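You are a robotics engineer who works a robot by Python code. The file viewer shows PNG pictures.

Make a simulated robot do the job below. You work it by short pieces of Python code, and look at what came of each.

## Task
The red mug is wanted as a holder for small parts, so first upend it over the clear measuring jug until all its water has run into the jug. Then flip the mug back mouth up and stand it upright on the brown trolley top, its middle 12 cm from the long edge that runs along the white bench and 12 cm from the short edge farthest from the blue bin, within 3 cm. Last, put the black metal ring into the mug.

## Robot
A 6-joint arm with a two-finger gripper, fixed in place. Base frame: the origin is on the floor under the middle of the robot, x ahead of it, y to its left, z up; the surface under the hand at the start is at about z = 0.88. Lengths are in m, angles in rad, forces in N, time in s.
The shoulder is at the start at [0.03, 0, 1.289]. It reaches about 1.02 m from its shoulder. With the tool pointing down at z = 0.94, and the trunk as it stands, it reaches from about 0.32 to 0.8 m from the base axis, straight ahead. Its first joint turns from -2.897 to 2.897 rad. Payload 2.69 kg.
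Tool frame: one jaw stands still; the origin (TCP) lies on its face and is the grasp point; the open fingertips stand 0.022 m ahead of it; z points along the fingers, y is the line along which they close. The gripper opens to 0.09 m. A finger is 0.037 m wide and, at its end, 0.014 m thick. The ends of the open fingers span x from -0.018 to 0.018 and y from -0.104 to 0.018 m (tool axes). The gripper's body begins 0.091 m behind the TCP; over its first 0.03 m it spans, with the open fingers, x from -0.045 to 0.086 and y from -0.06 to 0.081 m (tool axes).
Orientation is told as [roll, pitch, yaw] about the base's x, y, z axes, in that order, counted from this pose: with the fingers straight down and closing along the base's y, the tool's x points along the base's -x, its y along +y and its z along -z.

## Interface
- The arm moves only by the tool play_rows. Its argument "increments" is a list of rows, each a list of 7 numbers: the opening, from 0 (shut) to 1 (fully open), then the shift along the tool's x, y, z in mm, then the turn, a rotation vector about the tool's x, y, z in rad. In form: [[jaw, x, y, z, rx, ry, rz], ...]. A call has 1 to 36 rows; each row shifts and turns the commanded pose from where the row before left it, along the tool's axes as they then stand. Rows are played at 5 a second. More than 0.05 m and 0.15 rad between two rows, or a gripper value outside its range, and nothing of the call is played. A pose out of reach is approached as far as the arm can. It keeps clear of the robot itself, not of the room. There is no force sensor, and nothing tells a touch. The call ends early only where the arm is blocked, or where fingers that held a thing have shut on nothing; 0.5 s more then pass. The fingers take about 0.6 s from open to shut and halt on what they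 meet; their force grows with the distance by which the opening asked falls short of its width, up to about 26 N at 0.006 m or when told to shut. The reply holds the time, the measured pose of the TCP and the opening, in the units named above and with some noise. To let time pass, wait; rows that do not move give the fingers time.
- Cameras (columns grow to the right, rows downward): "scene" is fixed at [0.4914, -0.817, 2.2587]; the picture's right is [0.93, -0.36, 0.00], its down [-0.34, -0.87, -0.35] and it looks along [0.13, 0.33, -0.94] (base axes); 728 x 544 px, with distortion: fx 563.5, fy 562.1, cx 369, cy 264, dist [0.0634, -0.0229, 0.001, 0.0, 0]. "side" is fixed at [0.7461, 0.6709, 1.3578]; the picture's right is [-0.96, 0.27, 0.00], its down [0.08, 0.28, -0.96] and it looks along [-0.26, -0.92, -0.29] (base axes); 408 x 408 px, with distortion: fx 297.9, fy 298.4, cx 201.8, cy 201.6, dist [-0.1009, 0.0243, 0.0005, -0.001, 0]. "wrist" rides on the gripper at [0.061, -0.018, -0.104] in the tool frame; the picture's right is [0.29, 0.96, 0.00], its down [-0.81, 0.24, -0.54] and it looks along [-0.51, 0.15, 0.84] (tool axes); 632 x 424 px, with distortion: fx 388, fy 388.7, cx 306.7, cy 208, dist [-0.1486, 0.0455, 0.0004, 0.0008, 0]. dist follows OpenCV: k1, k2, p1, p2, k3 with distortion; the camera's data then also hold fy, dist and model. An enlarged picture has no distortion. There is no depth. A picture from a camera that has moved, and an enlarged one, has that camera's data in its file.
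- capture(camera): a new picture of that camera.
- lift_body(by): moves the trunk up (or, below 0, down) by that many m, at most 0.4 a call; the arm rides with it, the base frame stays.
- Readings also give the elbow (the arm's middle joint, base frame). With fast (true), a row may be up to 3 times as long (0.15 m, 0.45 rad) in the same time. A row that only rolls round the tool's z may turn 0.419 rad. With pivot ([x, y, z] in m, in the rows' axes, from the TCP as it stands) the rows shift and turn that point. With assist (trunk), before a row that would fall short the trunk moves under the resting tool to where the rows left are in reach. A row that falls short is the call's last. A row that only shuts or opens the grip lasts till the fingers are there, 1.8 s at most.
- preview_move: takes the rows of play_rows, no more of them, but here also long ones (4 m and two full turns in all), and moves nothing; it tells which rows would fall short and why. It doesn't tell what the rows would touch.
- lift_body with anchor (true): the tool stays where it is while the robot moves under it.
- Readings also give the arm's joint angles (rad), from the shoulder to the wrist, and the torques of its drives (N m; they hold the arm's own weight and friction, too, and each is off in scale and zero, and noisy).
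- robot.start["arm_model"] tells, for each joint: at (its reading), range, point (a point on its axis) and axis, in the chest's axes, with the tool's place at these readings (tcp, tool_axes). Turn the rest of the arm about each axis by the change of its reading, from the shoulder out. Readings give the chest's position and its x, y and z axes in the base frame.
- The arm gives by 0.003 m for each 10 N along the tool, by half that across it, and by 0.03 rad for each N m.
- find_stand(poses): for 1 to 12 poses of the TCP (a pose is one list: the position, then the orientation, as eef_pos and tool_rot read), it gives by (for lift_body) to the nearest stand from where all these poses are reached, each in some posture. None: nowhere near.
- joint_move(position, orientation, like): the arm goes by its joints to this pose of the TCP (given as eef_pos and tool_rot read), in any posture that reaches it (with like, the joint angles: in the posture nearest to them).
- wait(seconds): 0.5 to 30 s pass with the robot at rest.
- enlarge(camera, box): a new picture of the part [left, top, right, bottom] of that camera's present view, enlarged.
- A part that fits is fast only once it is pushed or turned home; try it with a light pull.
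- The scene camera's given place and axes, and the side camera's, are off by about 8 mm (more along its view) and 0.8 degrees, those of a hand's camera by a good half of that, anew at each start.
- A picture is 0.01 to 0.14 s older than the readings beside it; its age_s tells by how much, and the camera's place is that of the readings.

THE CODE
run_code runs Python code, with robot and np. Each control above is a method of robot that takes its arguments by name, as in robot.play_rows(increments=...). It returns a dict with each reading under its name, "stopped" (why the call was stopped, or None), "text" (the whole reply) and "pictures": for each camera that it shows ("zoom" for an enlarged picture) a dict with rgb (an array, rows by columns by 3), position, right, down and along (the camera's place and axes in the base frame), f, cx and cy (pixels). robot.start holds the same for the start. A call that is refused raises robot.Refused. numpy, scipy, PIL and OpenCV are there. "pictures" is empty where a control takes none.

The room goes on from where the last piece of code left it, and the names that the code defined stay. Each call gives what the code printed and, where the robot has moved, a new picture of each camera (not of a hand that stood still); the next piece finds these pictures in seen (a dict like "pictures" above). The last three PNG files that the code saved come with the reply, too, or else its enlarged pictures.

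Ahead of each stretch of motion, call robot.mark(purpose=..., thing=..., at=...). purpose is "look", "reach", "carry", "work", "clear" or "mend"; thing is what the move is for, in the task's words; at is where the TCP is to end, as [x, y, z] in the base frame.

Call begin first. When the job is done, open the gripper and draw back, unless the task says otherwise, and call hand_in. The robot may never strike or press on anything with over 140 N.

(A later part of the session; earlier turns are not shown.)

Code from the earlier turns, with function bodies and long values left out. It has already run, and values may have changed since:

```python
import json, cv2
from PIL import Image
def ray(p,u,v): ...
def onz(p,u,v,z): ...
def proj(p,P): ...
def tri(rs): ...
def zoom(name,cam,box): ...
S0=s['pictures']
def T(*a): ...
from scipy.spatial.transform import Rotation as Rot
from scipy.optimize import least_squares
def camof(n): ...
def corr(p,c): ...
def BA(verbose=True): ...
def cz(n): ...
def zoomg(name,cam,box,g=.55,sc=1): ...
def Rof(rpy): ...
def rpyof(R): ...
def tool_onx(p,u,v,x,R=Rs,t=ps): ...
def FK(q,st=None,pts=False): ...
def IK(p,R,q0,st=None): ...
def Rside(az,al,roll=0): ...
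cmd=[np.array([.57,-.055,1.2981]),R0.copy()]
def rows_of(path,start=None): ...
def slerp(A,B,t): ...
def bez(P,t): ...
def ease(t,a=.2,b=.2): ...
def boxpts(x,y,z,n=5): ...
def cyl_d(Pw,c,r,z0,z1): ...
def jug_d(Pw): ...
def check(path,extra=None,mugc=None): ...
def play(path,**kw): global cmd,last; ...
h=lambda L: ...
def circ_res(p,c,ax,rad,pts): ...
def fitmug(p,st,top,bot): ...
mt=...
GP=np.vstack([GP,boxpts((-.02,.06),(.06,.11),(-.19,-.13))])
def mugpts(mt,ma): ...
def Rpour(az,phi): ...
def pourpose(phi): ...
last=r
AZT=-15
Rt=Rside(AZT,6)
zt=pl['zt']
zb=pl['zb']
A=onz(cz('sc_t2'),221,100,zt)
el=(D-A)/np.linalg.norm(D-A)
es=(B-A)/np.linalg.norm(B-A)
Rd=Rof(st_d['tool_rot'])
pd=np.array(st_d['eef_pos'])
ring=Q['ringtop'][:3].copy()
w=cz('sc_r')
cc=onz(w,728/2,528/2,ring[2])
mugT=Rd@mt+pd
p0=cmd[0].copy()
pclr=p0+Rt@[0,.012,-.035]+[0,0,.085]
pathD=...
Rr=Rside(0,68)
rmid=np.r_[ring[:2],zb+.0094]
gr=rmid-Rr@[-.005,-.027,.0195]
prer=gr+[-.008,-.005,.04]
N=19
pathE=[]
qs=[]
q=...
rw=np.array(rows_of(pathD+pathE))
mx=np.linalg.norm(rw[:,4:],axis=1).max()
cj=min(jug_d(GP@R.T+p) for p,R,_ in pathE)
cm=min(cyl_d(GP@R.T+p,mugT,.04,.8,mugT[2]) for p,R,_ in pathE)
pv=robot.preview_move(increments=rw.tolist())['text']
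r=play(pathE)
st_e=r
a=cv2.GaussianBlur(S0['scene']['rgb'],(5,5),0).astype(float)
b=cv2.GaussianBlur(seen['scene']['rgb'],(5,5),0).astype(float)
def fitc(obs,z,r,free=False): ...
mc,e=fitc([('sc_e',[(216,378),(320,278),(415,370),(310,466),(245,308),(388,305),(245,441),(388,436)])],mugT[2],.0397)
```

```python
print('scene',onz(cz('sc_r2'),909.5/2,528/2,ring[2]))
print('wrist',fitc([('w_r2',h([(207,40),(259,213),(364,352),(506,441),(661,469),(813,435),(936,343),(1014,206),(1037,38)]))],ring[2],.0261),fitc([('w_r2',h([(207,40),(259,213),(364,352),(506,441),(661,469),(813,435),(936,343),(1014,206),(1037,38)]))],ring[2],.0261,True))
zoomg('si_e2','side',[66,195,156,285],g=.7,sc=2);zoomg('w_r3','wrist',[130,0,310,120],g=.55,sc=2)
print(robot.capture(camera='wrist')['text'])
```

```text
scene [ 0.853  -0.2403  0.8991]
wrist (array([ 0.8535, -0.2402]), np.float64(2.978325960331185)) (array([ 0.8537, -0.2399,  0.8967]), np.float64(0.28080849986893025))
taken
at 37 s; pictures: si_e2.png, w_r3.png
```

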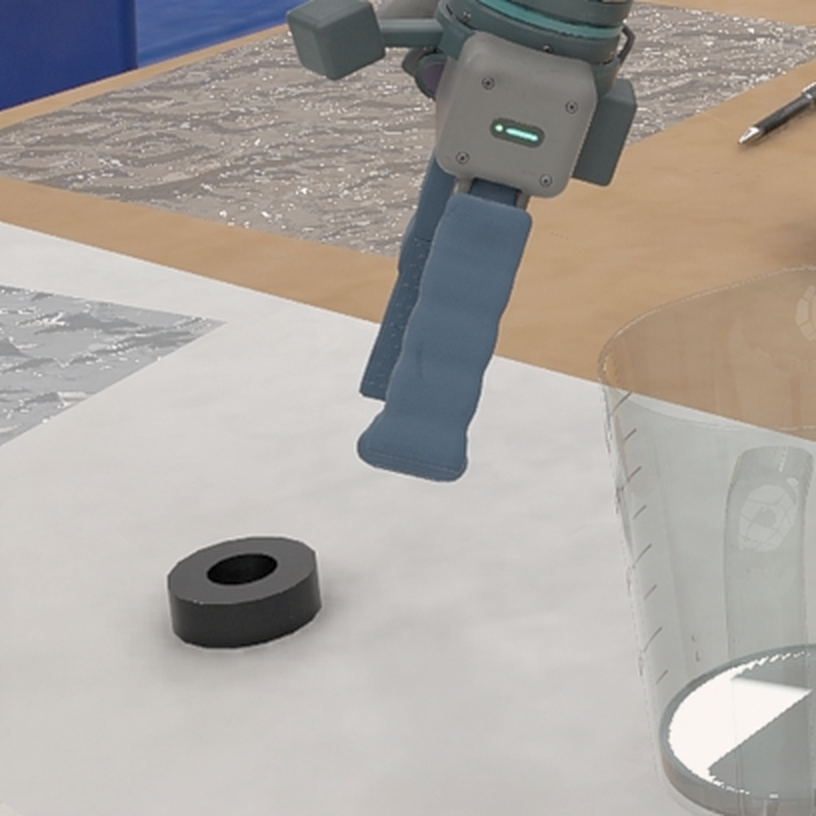

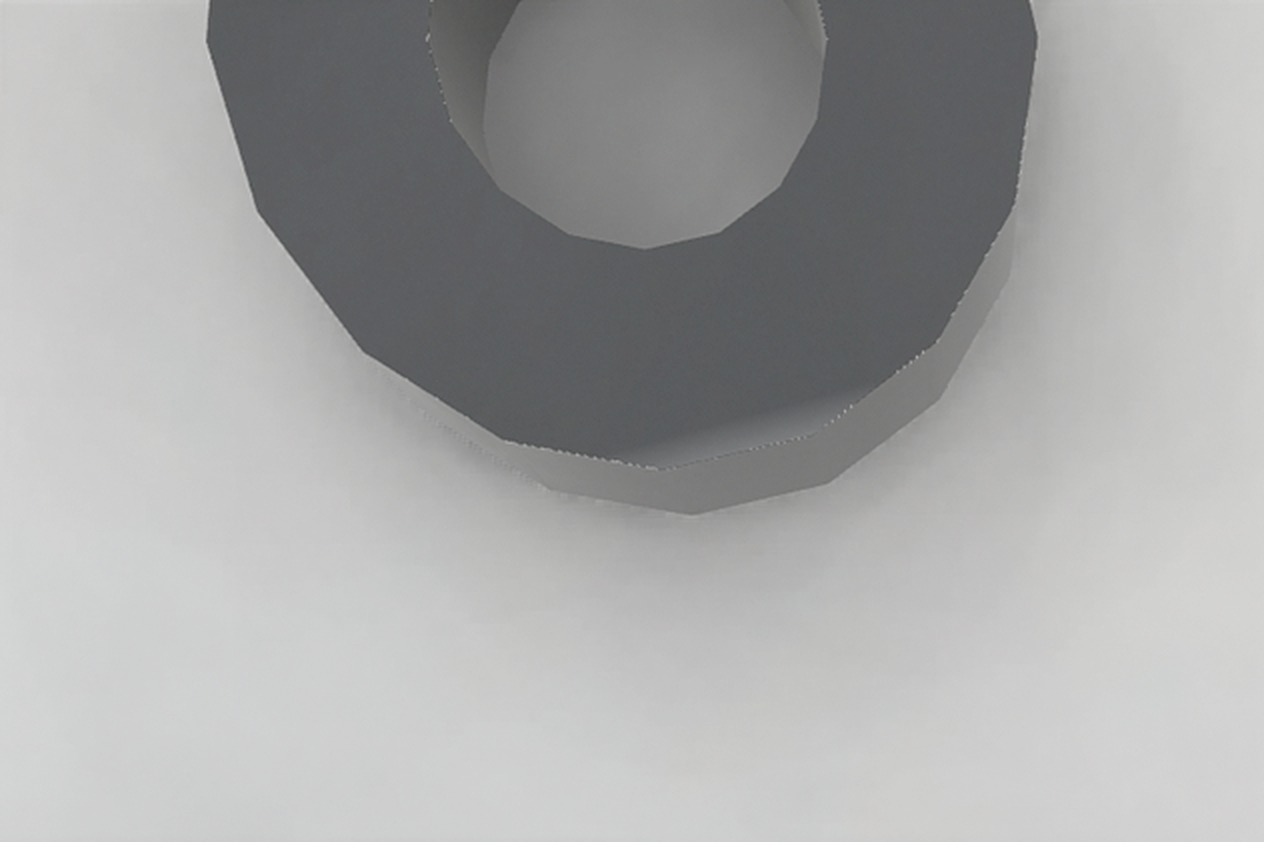

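```python
Re=Rof(st_e['tool_rot']);pe=np.array(st_e['eef_pos'])
w=cz('si_e2');print(onz(w,121,284.5,ring[2]))
for nm,u,v,y in [('knob end',410,476,-.083),('knob +x',358,447,-.079),('knob -x',467,466,-.079),('fix +x corner',360,393,0.)]:
    o,dd=ray(w,u/2,v/2);o=Re.T@(o-pe);dd=Re.T@dd;print(nm,o+dd*(y-o[1])/dd[1])
w=cz('w_e')
for nm,u,v,x in [('padback near',187,320,.0123),('padtip',211,226,.0123),('knob in near',234,215,.012),('knob in far',235,348,-.012),('knob',222,190,.012)]: print(nm,tool_onx(w,u/2,v/2,x,Re,pe))
ring2=np.array([.8535,-.2401,zb+.009])
Rr=Rside(-1,57)
gr=ring2-Rr@[-.0095,-.0272,.0175]+[.0005,0,-.0005]
print(gr,'low corner',(gr+Rr@[-.018,0,.022])[2]-zb)
N=8;p0,Rq=cmd[0].copy(),cmd[1].copy()
pathF=[(bez([p0,p0+[.035,.018,0],gr+[-.003,-.004,.035],gr],ease(i/N,.3,.45)),slerp(Rq,Rr,ease(i/(N-2),.3,.4)),.8) for i in range(1,N+1)]
check(pathF,None,mugT)
for p,R,_ in pathF: print((R.T@(ring2-p)).round(4))
```

```text
[ 0.853  -0.2398  0.8991]
knob end [-0.0002 -0.083   0.0106]
knob +x [ 0.0196 -0.079   0.006 ]
knob -x [-0.0185 -0.079   0.0038]
fix +x corner [0.0173 0.     0.0194]
padback near [ 0.0123 -0.064  -0.0243]
padtip [ 0.0123 -0.0749  0.0046]
knob in near [ 0.012  -0.0747  0.0119]
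knob in far [-0.012  -0.0735  0.0094]
knob [ 0.012  -0.0809  0.0214]
[ 0.852  -0.2673  0.9087] low corner 9.65506466178434e-05
0 [ 0.792 -0.295  0.95 ] [0.41 1.31 0.88 0.28 0.6  2.53] e0.000 step 5 0.014 zmin 0.922 jug 0.083 mug 0.240 
1 [ 0.804 -0.289  0.949] [0.4  1.32 0.87 0.31 0.56 2.51] e0.000 step 14 0.041 zmin 0.921 jug 0.081 mug 0.246 
2 [ 0.821 -0.281  0.946] [0.39 1.35 0.84 0.35 0.53 2.49] e0.000 step 19 0.049 zmin 0.918 jug 0.080 mug 0.252 
3 [ 0.836 -0.275  0.94 ] [0.38 1.38 0.81 0.4  0.48 2.47] e0.000 step 17 0.048 zmin 0.911 jug 0.076 mug 0.253 
4 [ 0.846 -0.271  0.93 ] [0.37 1.41 0.77 0.43 0.46 2.45] e0.000 step 15 0.031 zmin 0.901 jug 0.071 mug 0.252 
5 [ 0.85  -0.269  0.919] [0.37 1.45 0.73 0.44 0.45 2.45] e0.000 step 12 0.010 zmin 0.891 jug 0.067 mug 0.249 
6 [ 0.852 -0.268  0.912] [0.36 1.47 0.7  0.43 0.46 2.46] e0.000 step 8 0.000 zmin 0.883 jug 0.064 mug 0.246 
7 [ 0.852 -0.267  0.909] [0.36 1.48 0.69 0.43 0.46 2.46] e0.000 step 3 0.000 zmin 0.880 jug 0.063 mug 0.245 
every row is in reach
[ 0.0332 -0.055   0.0794]
[ 0.0189 -0.0492  0.0748]
[ 0.0013 -0.0416  0.0651]
[-0.011  -0.0355  0.0524]
[-0.0155 -0.0311  0.0382]
[-0.0139 -0.0287  0.0267]
[-0.0109 -0.0275  0.0194]
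[-0.0096 -0.0272  0.0168]
at 37 s; pictures: scene, wrist, side
```

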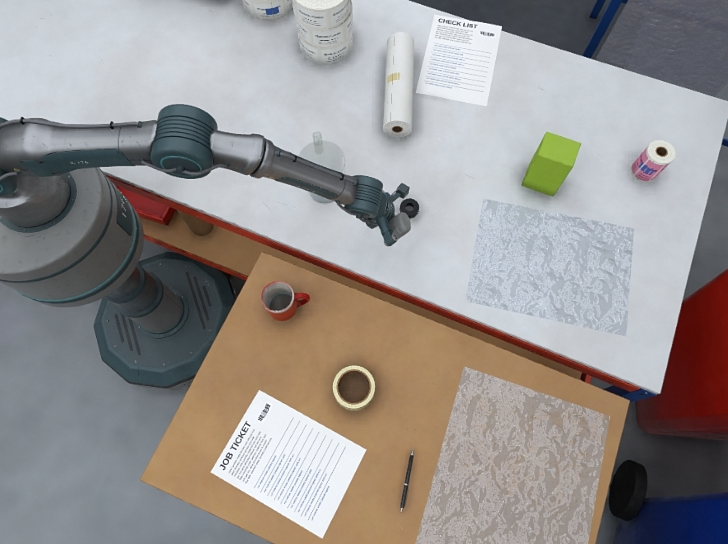

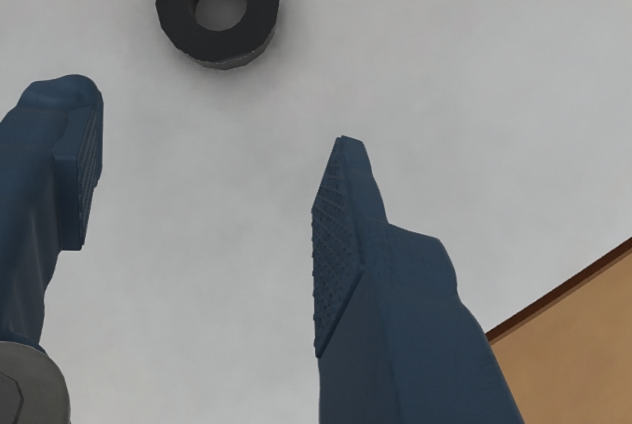

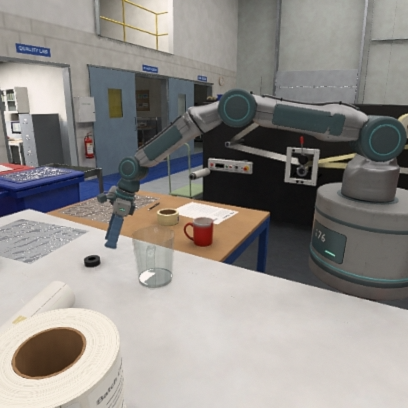

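```python
gr=gr+[0,0,.0005]
pathF=[(bez([p0,p0+[.035,.018,0],gr+[-.003,-.004,.035],gr],ease(i/N,.3,.45)),slerp(Rq,Rr,ease(i/(N-2),.3,.4)),.8) for i in range(1,N+1)]
robot.mark(purpose='reach',thing='black metal ring',at=[float(v) for v in gr])
r=play(pathF);st_f=r
zoomg('si_f','side',[56,215,124,283],g=.7,sc=2);zoomg('w_f','wrist',[40,40,400,280],g=.55,sc=2)
```

```text
t: 39.5
eef_pos: [0.8519, -0.2674, 0.9108]
tool_rot: [-0.006, 0.573, 3.128]
gripper_width: 0.0722
joint angles: [0.368, 1.452, 0.0, 0.731, 0.457, 0.452, 2.424]
joint torques: [0.01, -29.25, -1.63, -9.37, -0.1, -0.95, -0.21]
elbow: [0.4129, -0.1438, 1.3002]
joints allow a turn about the tool's z of: [0.524, -5.411]
trunk travel left (down, up): [-0.358, 0.182]
chest position: [0.006, -0.0021, 1.2889]
chest axes: [[1.0, 0.0, -0.0043], [0.0, 1.0, 0.0015], [0.0043, -0.0015, 1.0]]
stopped None err [-0.0001 -0.0001  0.0016] [ 0.0081 -0.003  -0.0032]
at 40 s; pictures: scene, wrist, side, si_f.png, w_f.png
```

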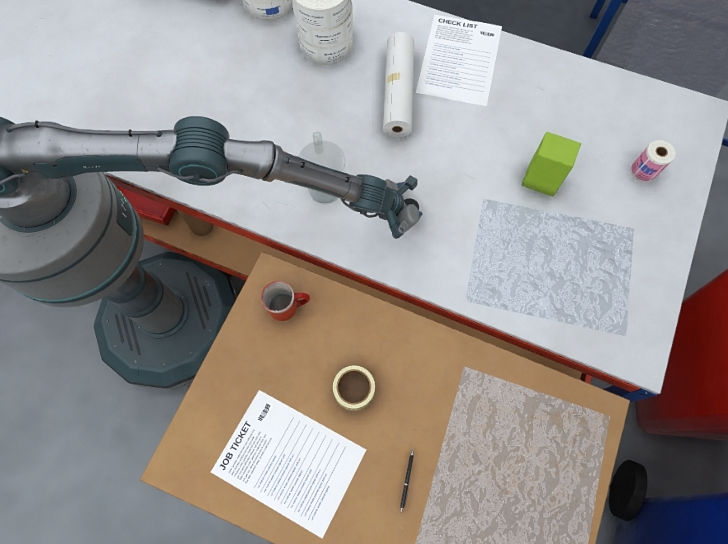

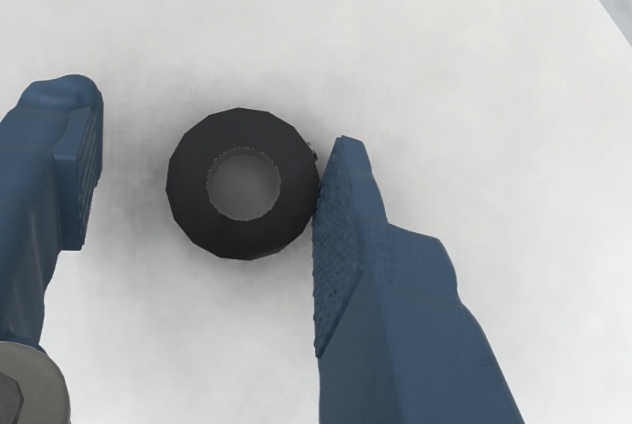

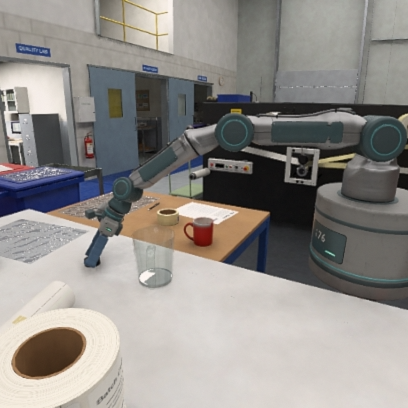

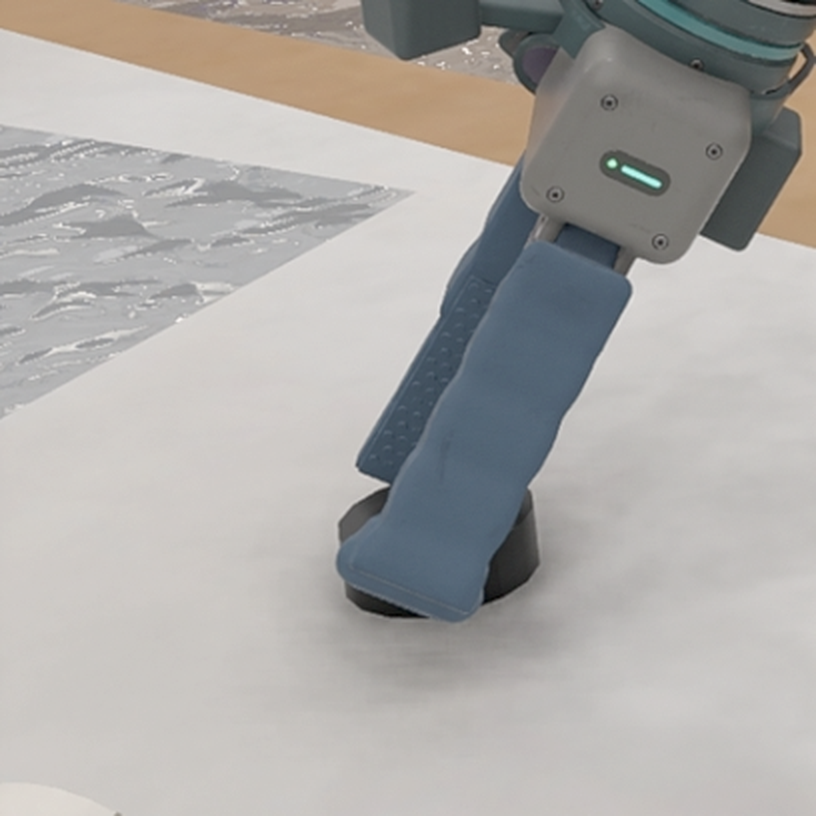

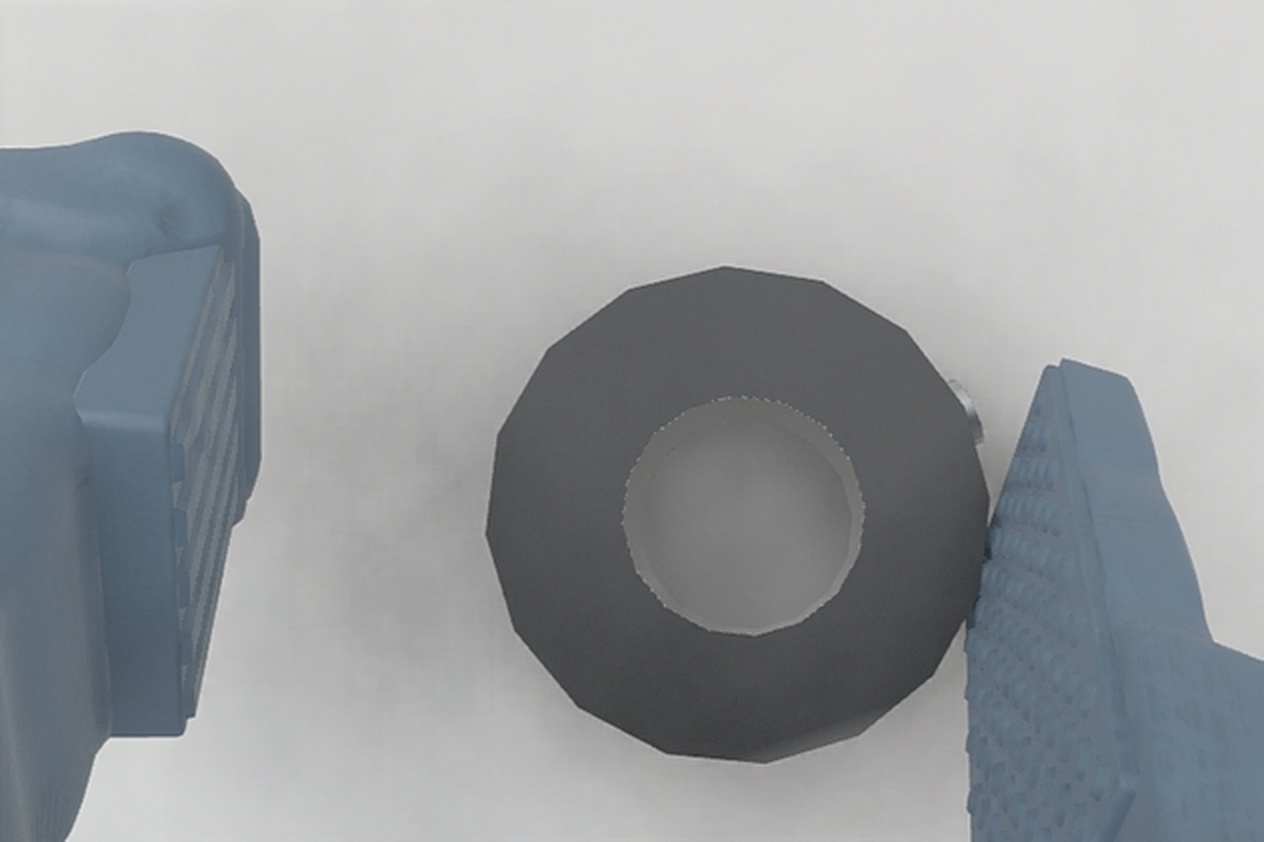

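```python
Rf=Rof(st_f['tool_rot']);pf=np.array(st_f['eef_pos'])
V=h([(724,266),(822,281),(906,330),(989,500),(934,674),(860,735),(765,763),(666,753),(577,706),(513,629),(486,533),(498,436),(549,350),(630,290)])
for rr in(.0258,.0261):
    c,e=fitc([('w_f',V)],ring[2],rr,True);print(c,e,'top in tool',Rf.T@(c-pf),'corner below top',c[2]-(pf+Rf@[-.018,0,.022])[2],'knob below top',c[2]-(pf+Rf@[-.007,-.051,.0143])[2])
```

```text
[ 0.8528 -0.2408  0.8994] 0.5762994533051989 top in tool [-0.0057 -0.0265  0.0101] corner below top 0.016843407376259445 knob below top 0.004152548853515792
[ 0.8529 -0.2408  0.8979] 0.5762994531036086 top in tool [-0.0065 -0.0266  0.0114] corner below top 0.01532025050307495 knob below top 0.002629391980331297
at 40 s; pictures: none, as the robot has not moved
```

```python
pv=np.array([-.006,0,.011]);Rr2=Rot.from_rotvec([-np.radians(3),0,0]).as_matrix()@Rr
g2=cmd[0]+Rr@pv-Rr2@pv+[0,0,-.0015]
print((g2+Rr2@[-.007,-.051,.0143])-(cmd[0]+Rr@[-.007,-.051,.0143]))
r=play([(g2,Rr2,.66),(g2,Rr2,0)]);st_h=r
zoomg('si_i','side',[56,215,124,283],g=.7,sc=2);zoomg('w_i','wrist',[40,40,400,280],g=.55,sc=2)
```

```text
[ 0.     -0.0002 -0.0042]
t: 40.8
eef_pos: [0.8505, -0.2653, 0.9096]
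tool_rot: [0.063, 0.569, -3.125]
gripper_width: 0.0507
joint angles: [0.351, 1.436, 0.0, 0.771, 0.365, 0.394, 2.491]
joint torques: [0.88, -28.91, -1.35, -9.34, -0.17, -1.19, -0.2]
elbow: [0.4092, -0.1398, 1.3032]
joints allow a turn about the tool's z of: [0.524, -5.411]
trunk travel left (down, up): [-0.358, 0.182]
chest position: [0.006, -0.002, 1.2889]
chest axes: [[1.0, 0.0, -0.0043], [0.0, 1.0, 0.0014], [0.0043, -0.0014, 1.0]]
stopped None err [-0.0015  0.0013  0.0019] [-0.0005 -0.007  -0.0005]
at 41 s; pictures: scene, wrist, side, si_i.png, w_i.png
```

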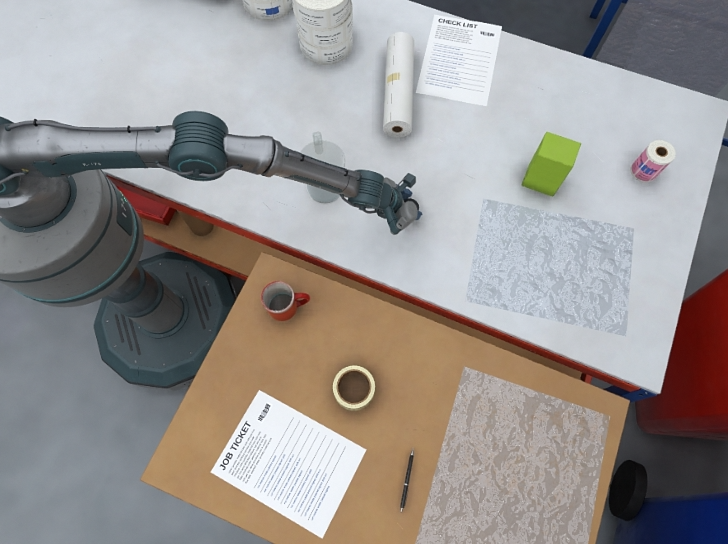

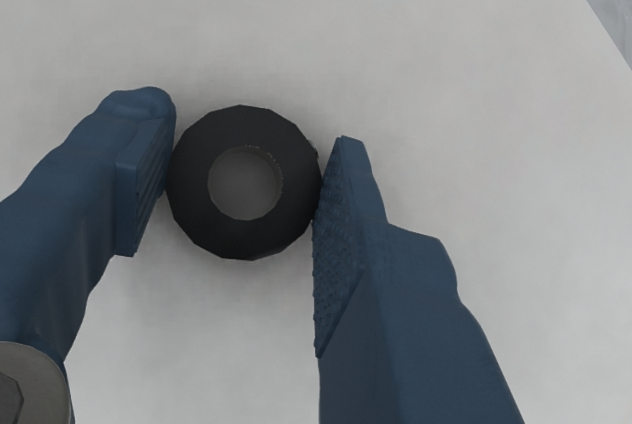

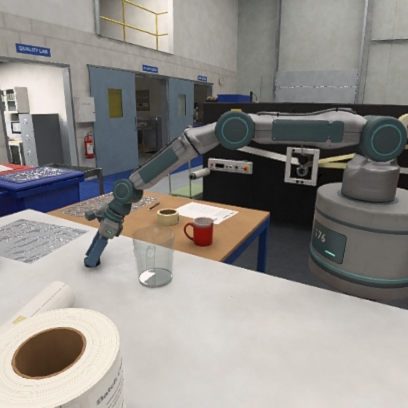

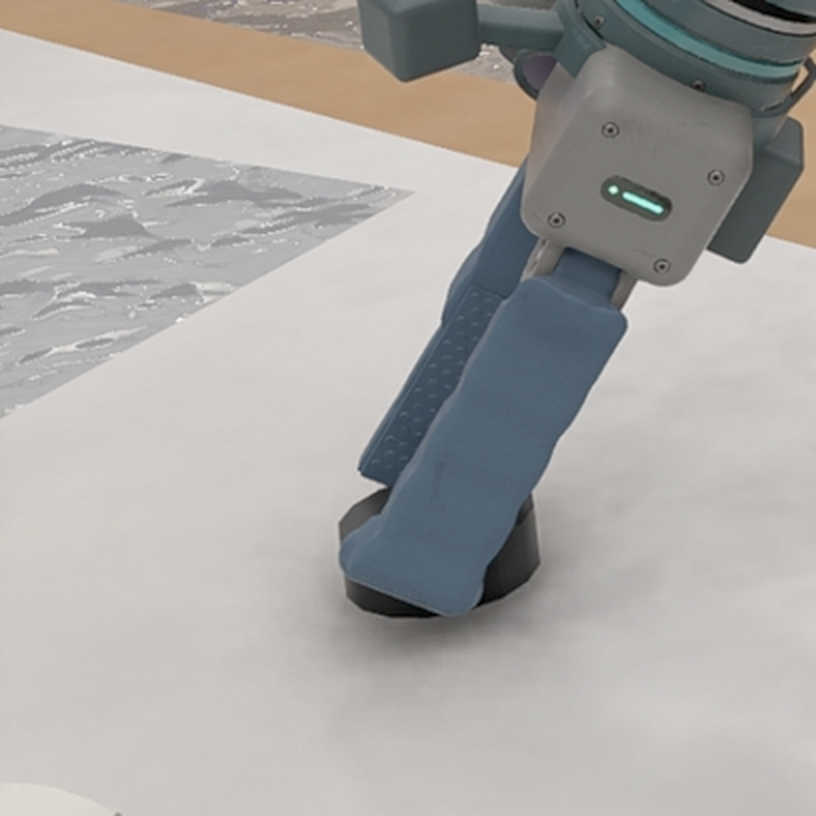

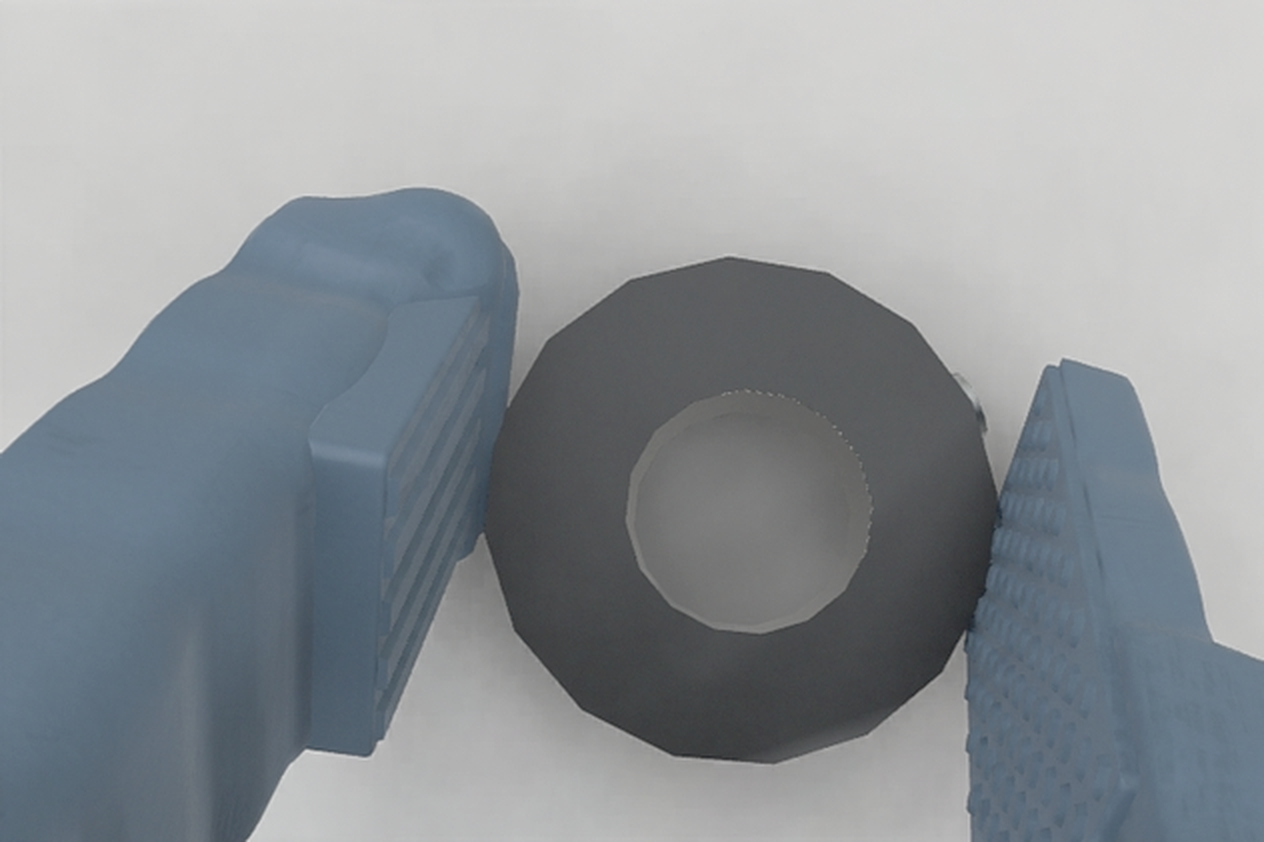

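```python
def fitring(n,st,V,rr=.0259,x0=(-.005,-.026,.01,.65,0)):
    R=Rof(st['tool_rot']);t=np.array(st['eef_pos']);p=cz(n)
    def f(x):
        ax=np.array([x[3],x[4],-1]);ax/=np.linalg.norm(ax);return np.r_[circ_res(p,R@x[:3]+t,R@ax,rr,V),(x[3:]-np.array(x0[3:]))*2]
    o=least_squares(f,x0,x_scale=[.01,.01,.01,.1,.1]);ax=np.array([*o.x[3:],-1]);ax/=np.linalg.norm(ax);print('top',o.x[:3],'axis',ax,np.abs(o.fun).max());return o.x[:3]-.009*ax,ax
rc,ra=fitring('w_i',st_h,h([(729,257),(829,273),(913,323),(942,671),(868,735),(774,764),(675,756),(581,709),(514,629),(486,531),(548,341),(631,280)]));print(rc)
Rm=Rside(-15,90);mtop=np.array([.4463,-.3633,mugT[2]+.0015])
drop=np.r_[(mtop-Rm@rc)[:2],mtop[2]+.022+.003];hov=drop+[0,0,.033]
N=19;p0,Rq=cmd[0].copy(),cmd[1].copy();pathG=[]
for i in range(1,N+1):
    t=ease(i/N,.35,.3)
    pathG.append((bez([p0,p0+[0,0,.07],(p0+hov)/2+[0,-.01,.05],hov+[.02,.005,.035],hov],t),slerp(Rq,Rm,ease((t-.05)/.9,.25,.3)),0))
check(pathG,None,mtop)
```

```text
top [-0.0029 -0.0262  0.0092] axis [ 0.4911 -0.0418 -0.8701] 0.4760339934239256
[-0.0073 -0.0258  0.0171]
0 [ 0.852 -0.267  0.909] [0.35 1.46 0.73 0.35 0.41 2.51] e0.000 step 2 0.000 zmin 0.881 jug 0.056 mug 0.246 
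1 [ 0.851 -0.267  0.914] [0.35 1.45 0.75 0.35 0.41 2.5 ] e0.000 step 5 0.000 zmin 0.885 jug 0.057 mug 0.248 
2 [ 0.849 -0.268  0.922] [0.35 1.42 0.78 0.37 0.4  2.49] e0.000 step 8 0.000 zmin 0.893 jug 0.059 mug 0.250 
3 [ 0.842 -0.27   0.932] [0.36 1.38 0.84 0.38 0.38 2.47] e0.000 step 12 0.004 zmin 0.903 jug 0.063 mug 0.249 
4 [ 0.829 -0.275  0.944] [0.37 1.32 0.92 0.4  0.37 2.45] e0.000 step 19 0.016 zmin 0.915 jug 0.065 mug 0.245 
5 [ 0.806 -0.282  0.957] [0.39 1.25 1.03 0.39 0.37 2.45] e0.000 step 27 0.036 zmin 0.929 jug 0.066 mug 0.237 
6 [ 0.773 -0.293  0.971] [0.41 1.18 1.14 0.34 0.39 2.49] e0.000 step 38 0.064 zmin 0.943 jug 0.068 mug 0.219 
7 [ 0.732 -0.306  0.983] [0.45 1.1  1.24 0.29 0.43 2.54] e0.000 step 44 0.076 zmin 0.956 jug 0.061 mug 0.194 
8 [ 0.688 -0.32   0.994] [0.49 1.03 1.35 0.24 0.46 2.57] e0.000 step 48 0.076 zmin 0.967 jug 0.052 mug 0.172 
9 [ 0.642 -0.335  1.003] [0.53 0.97 1.44 0.19 0.49 2.6 ] e0.000 step 49 0.076 zmin 0.977 jug 0.062 mug 0.145 
10 [ 0.597 -0.348  1.01 ] [0.58 0.92 1.51 0.14 0.53 2.63] e0.000 step 48 0.076 zmin 0.985 jug 0.082 mug 0.101 
11 [ 0.555 -0.361  1.015] [0.62 0.88 1.57 0.09 0.58 2.65] e0.000 step 45 0.076 zmin 0.991 jug 0.108 mug 0.067 
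12 [ 0.516 -0.371  1.018] [0.66 0.86 1.62 0.05 0.61 2.67] e0.000 step 40 0.066 zmin 0.994 jug 0.138 mug 0.050 
13 [ 0.486 -0.38   1.017] [0.7  0.84 1.66 0.02 0.62 2.68] e0.000 step 32 0.042 zmin 0.995 jug 0.163 mug 0.049 
14 [ 0.466 -0.385  1.015] [0.72 0.83 1.68 0.   0.62 2.67] e0.000 step 20 0.020 zmin 0.993 jug 0.180 mug 0.047 
15 [ 0.455 -0.388  1.011] [0.74 0.83 1.7  0.   0.61 2.66] e0.000 step 12 0.006 zmin 0.989 jug 0.190 mug 0.043 
16 [ 0.45  -0.389  1.007] [0.75 0.83 1.71 0.   0.6  2.65] e0.000 step 7 0.000 zmin 0.985 jug 0.195 mug 0.040 
17 [ 0.447 -0.39   1.005] [0.75 0.83 1.72 0.   0.59 2.65] e0.000 step 4 0.000 zmin 0.983 jug 0.197 mug 0.037 
18 [ 0.447 -0.39   1.004] [0.75 0.84 1.72 0.   0.59 2.65] e0.000 step 1 0.000 zmin 0.982 jug 0.198 mug 0.036 
every row is in reach
at 41 s; pictures: scene, wrist, side
```

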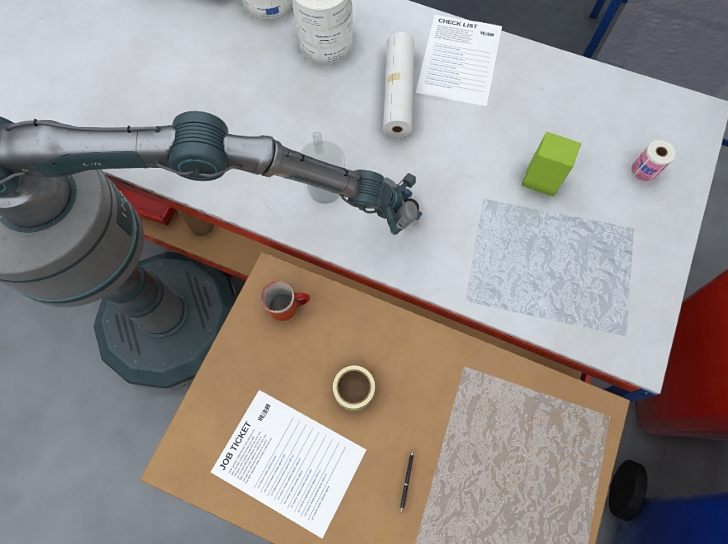

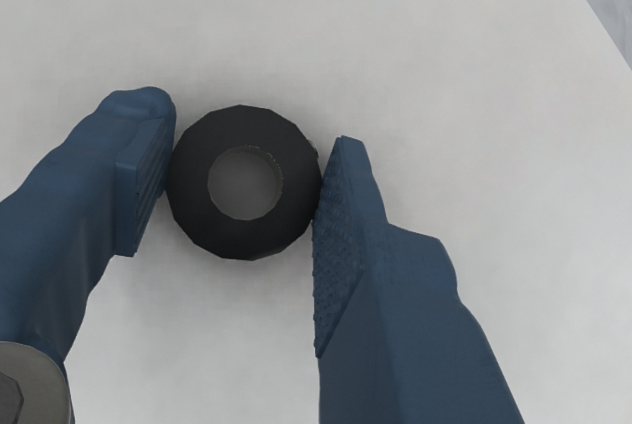

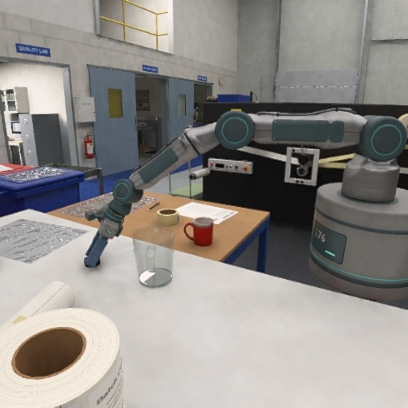

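```python
N=20;pathG=[]
for i in range(1,N+1):
    t=ease(i/N,.3,.2)
    pathG.append((bez([p0,p0+[0,0,.07],(p0+hov)/2+[0,-.02,.05],hov+[.02,.005,.035],hov],t),slerp(Rq,Rm,ease((t-.05)/.9,.25,.3)),0))
robot.mark(purpose='carry',thing='black metal ring into the red mug',at=[float(v) for v in drop])
r=play(pathG);st_j=r
zoomg('si_k','side',[166,186,234,254],g=.7,sc=2);zoomg('w_m','wrist',[40,50,430,380],g=.55,sc=2)
```

```text
t: 45.7
eef_pos: [0.4468, -0.3913, 1.0055]
tool_rot: [-0.002, -0.003, 2.884]
gripper_width: 0.0507
joint angles: [0.754, 0.827, 0.0, 1.723, 0.005, 0.592, 2.641]
joint torques: [-0.11, -22.56, -1.52, -7.41, -0.48, 0.08, -0.2]
elbow: [0.2671, -0.2226, 1.5337]
joints allow a turn about the tool's z of: [0.349, -5.585]
trunk travel left (down, up): [-0.358, 0.182]
chest position: [0.0039, -0.0016, 1.2881]
chest axes: [[1.0, 0.0, -0.0029], [0.0, 1.0, 0.0023], [0.0029, -0.0023, 1.0]]
stopped None err [ 0.0001 -0.0012  0.0016] [ 0.002  -0.003  -0.0042]
at 46 s; pictures: scene, wrist, side, si_k.png, w_m.png
```

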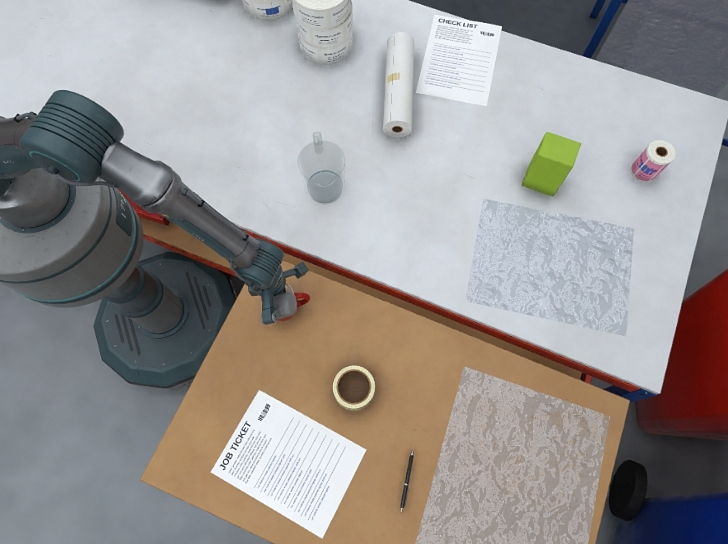

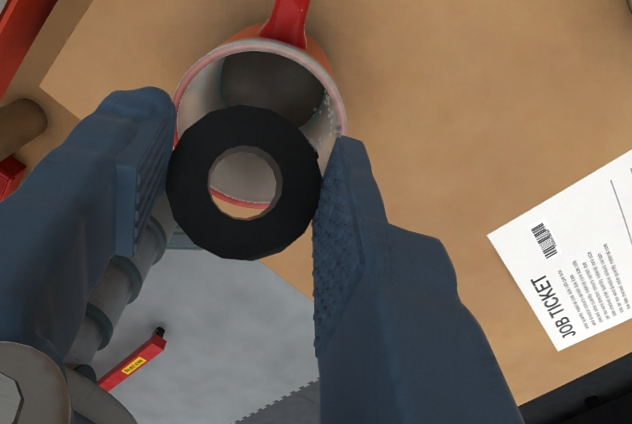

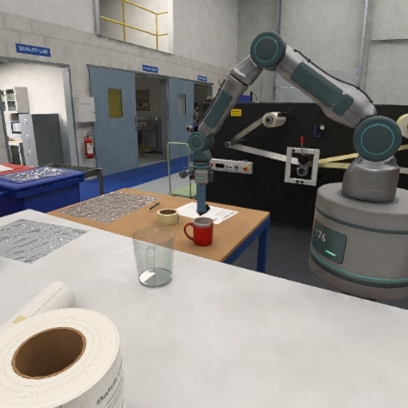

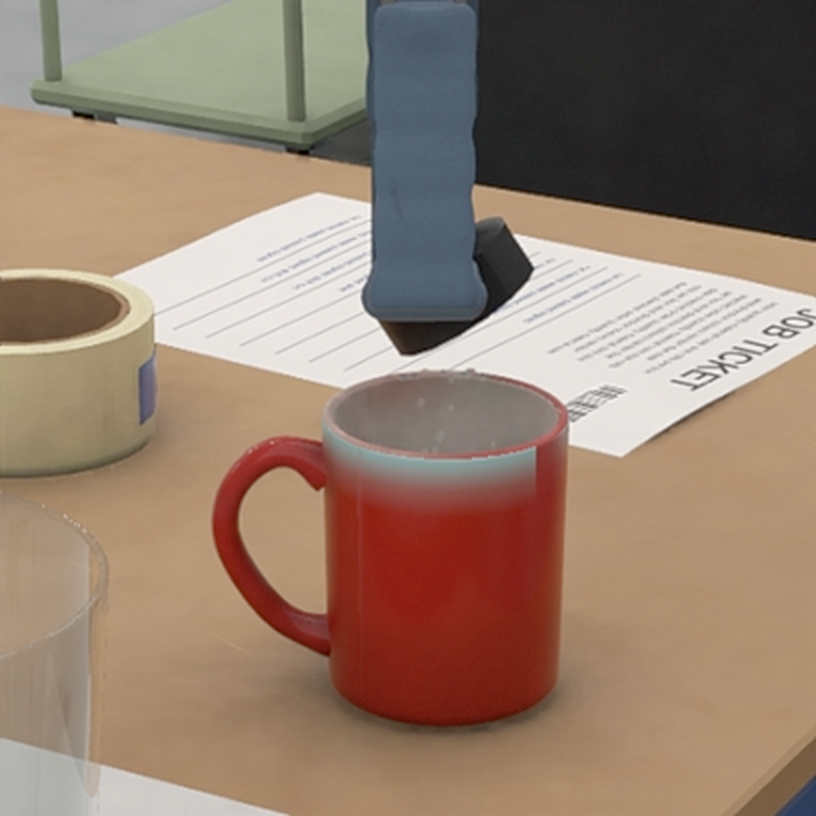

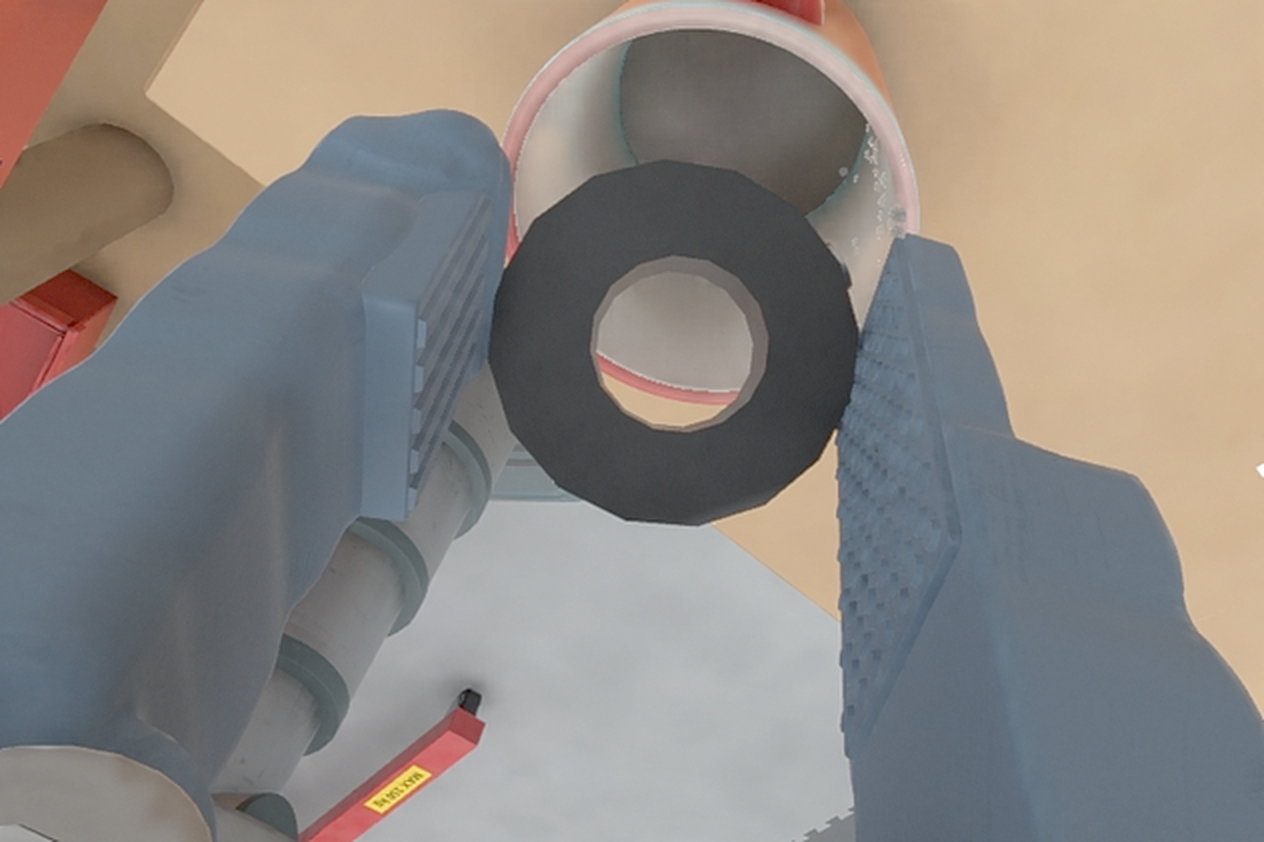

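```python
Rj=Rof(st_j['tool_rot']);pj=np.array(st_j['eef_pos'])
rim=h([(503,135),(535,76),(590,28),(680,1),(780,13),(850,63),(900,138),(918,210),(620,380),(670,399),(720,405)])
c,e=fitc([('w_m',rim)],mugT[2],.0397,True);print(c,e)
c2,e=fitc([('w_m',rim),('si_k',h([(322,417),(445,371),(569,412),(445,460)]))],mugT[2],.0397,True);print(c2,e)
rc2,ra2=fitring('w_m',st_j,h([(663,160),(735,170),(797,208),(820,457),(767,503),(697,525),(626,520),(559,485),(511,428),(490,358),(499,284),(535,220),(594,176)]))
print('ring centre',Rj@rc2+pj, Rj@(rc2+.009*ra2-.009*np.array([.545,0,-.839]))+pj)
cor=onz(cz('w_m'),144/2,94/2,zt);print('corner',cor,(c-cor)[:2]@el[:2],(c-cor)[:2]@es[:2])
```

```text
[ 0.4473 -0.3621  0.9466] 2.2396201228321155
[ 0.4471 -0.3619  0.9458] 2.487990104787495
top [-0.0045 -0.0269  0.009 ] axis [ 0.5293  0.12   -0.8399] 0.3151680389071378
ring centre [ 0.4449 -0.3619  0.989 ] [ 0.4445 -0.3629  0.989 ]
corner [ 0.4454 -0.1941  0.8511] 0.11988565686246173 0.11771466860413779
at 46 s; pictures: none, as the robot has not moved
```

```python
d=np.array([.0023,.0005,-.0343]);p0=cmd[0].copy()
path=[(p0+d*[a,a,b],Rm,0) for a,b in[(.4,.22),(.8,.56),(1,.82),(1,.95),(1,1)]]
r=play(path)
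zoomg('si_l','side',[166,186,234,254],g=.7,sc=2);zoomg('w_n','wrist',[40,20,430,340],g=.55,sc=2)
```

```text
t: 47.1
eef_pos: [0.4492, -0.3893, 0.9714]
tool_rot: [-0.002, -0.003, 2.884]
gripper_width: 0.0507
joint angles: [0.749, 0.894, 0.0, 1.703, 0.005, 0.543, 2.646]
joint torques: [0.21, -24.06, -1.41, -6.47, -0.35, -0.04, -0.23]
elbow: [0.2803, -0.2308, 1.5135]
joints allow a turn about the tool's z of: [0.349, -5.585]
trunk travel left (down, up): [-0.358, 0.182]
chest position: [0.0041, -0.0017, 1.2881]
chest axes: [[1.0, 0.0, -0.003], [0.0, 1.0, 0.0024], [0.003, -0.0024, 1.0]]
stopped None err [0.0002 0.0003 0.0018] [ 0.002  -0.003  -0.0042]
at 47 s; pictures: scene, wrist, side, si_l.png, w_n.png
```

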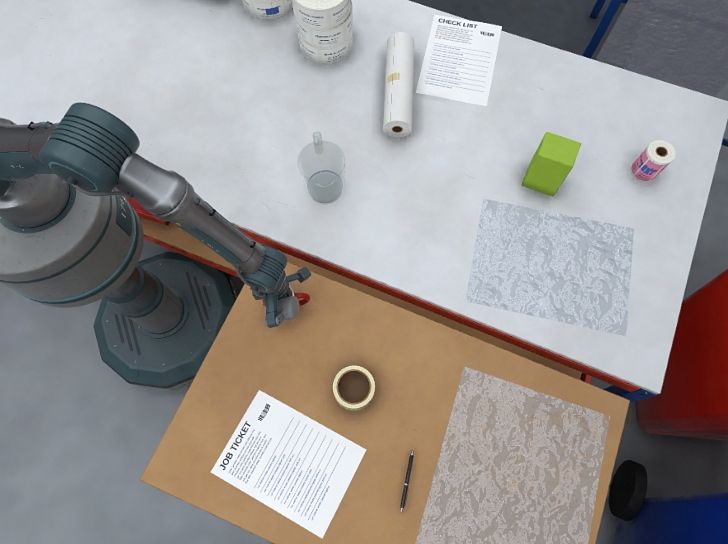

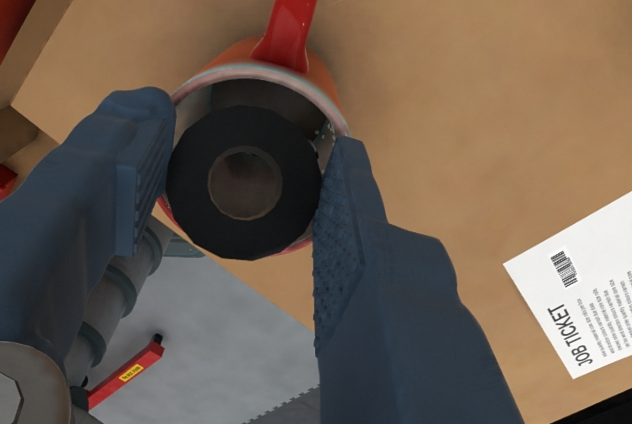

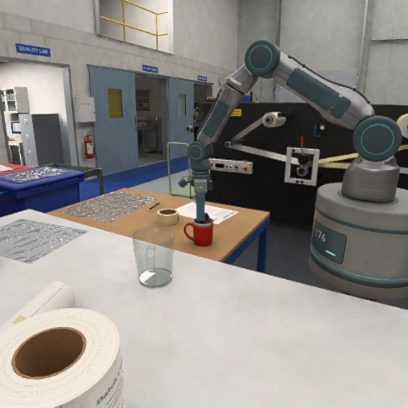

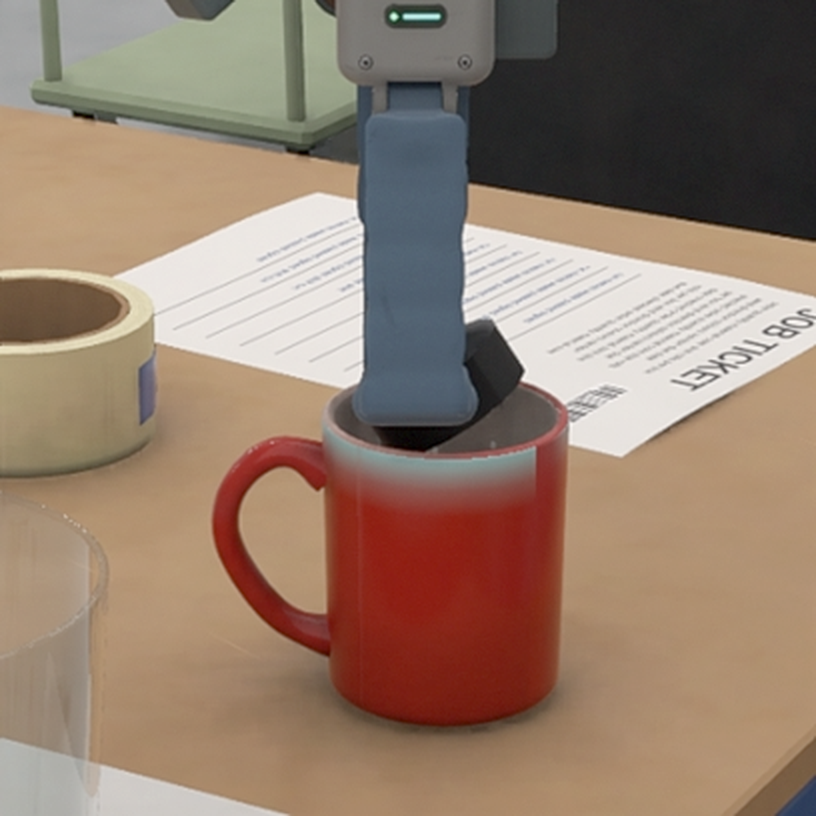

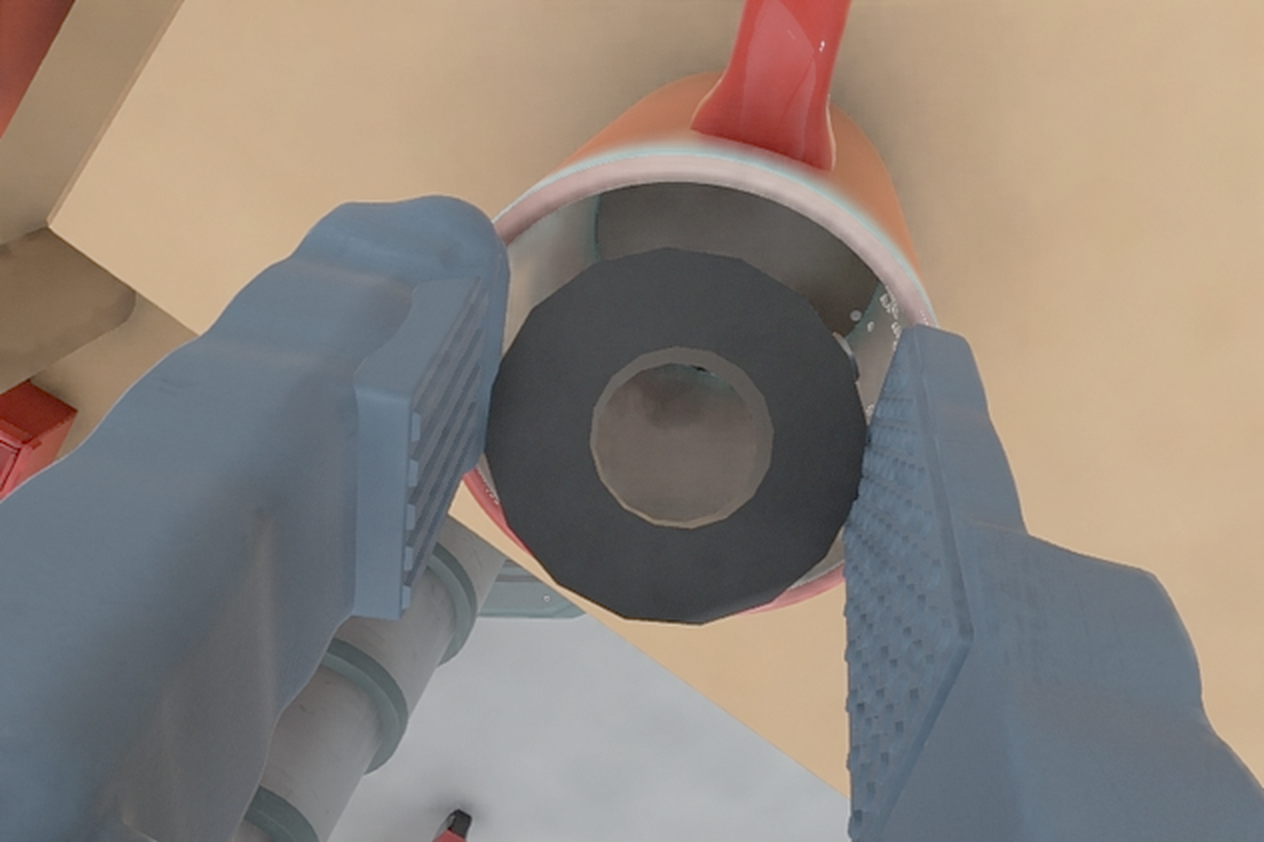

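```python
p0=cmd[0].copy();pend=p0+[0,0,.16];N=7
path=[(p0,Rm,.66)]+[(p0+(pend-p0)*ease(i/N,.3,.3),Rm,min(1,.66+.12*i)) for i in range(1,N+1)]
robot.mark(purpose='clear',thing='black metal ring',at=[float(v) for v in pend])
r=play(path);st_z=r
zoomg('si_z','side',[120,190,240,310],g=.9,sc=2);zoomg('w_z','wrist',[120,0,420,200],g=.55,sc=2);zoomg('sc_z','scene',[200,100,440,340],g=1,sc=2)
```

```text
t: 49.4
eef_pos: [0.448, -0.3902, 1.1307]
tool_rot: [-0.004, -0.004, 2.885]
gripper_width: 0.0894
joint angles: [0.75, 0.616, 0.0, 1.702, 0.002, 0.826, 2.648]
joint torques: [-0.18, -20.56, -1.49, -7.97, -0.46, -0.14, -0.16]
elbow: [0.2253, -0.1781, 1.5972]
joints allow a turn about the tool's z of: [0.349, -5.585]
trunk travel left (down, up): [-0.358, 0.182]
chest position: [0.0036, -0.0014, 1.2881]
chest axes: [[1.0, 0.0, -0.0026], [0.0, 1.0, 0.0021], [0.0026, -0.0021, 1.0]]
stopped None err [-0.001  -0.0006  0.0011] [ 0.004  -0.004  -0.0052]
at 49 s; pictures: scene, wrist, side, si_z.png, w_z.png, sc_z.png
```

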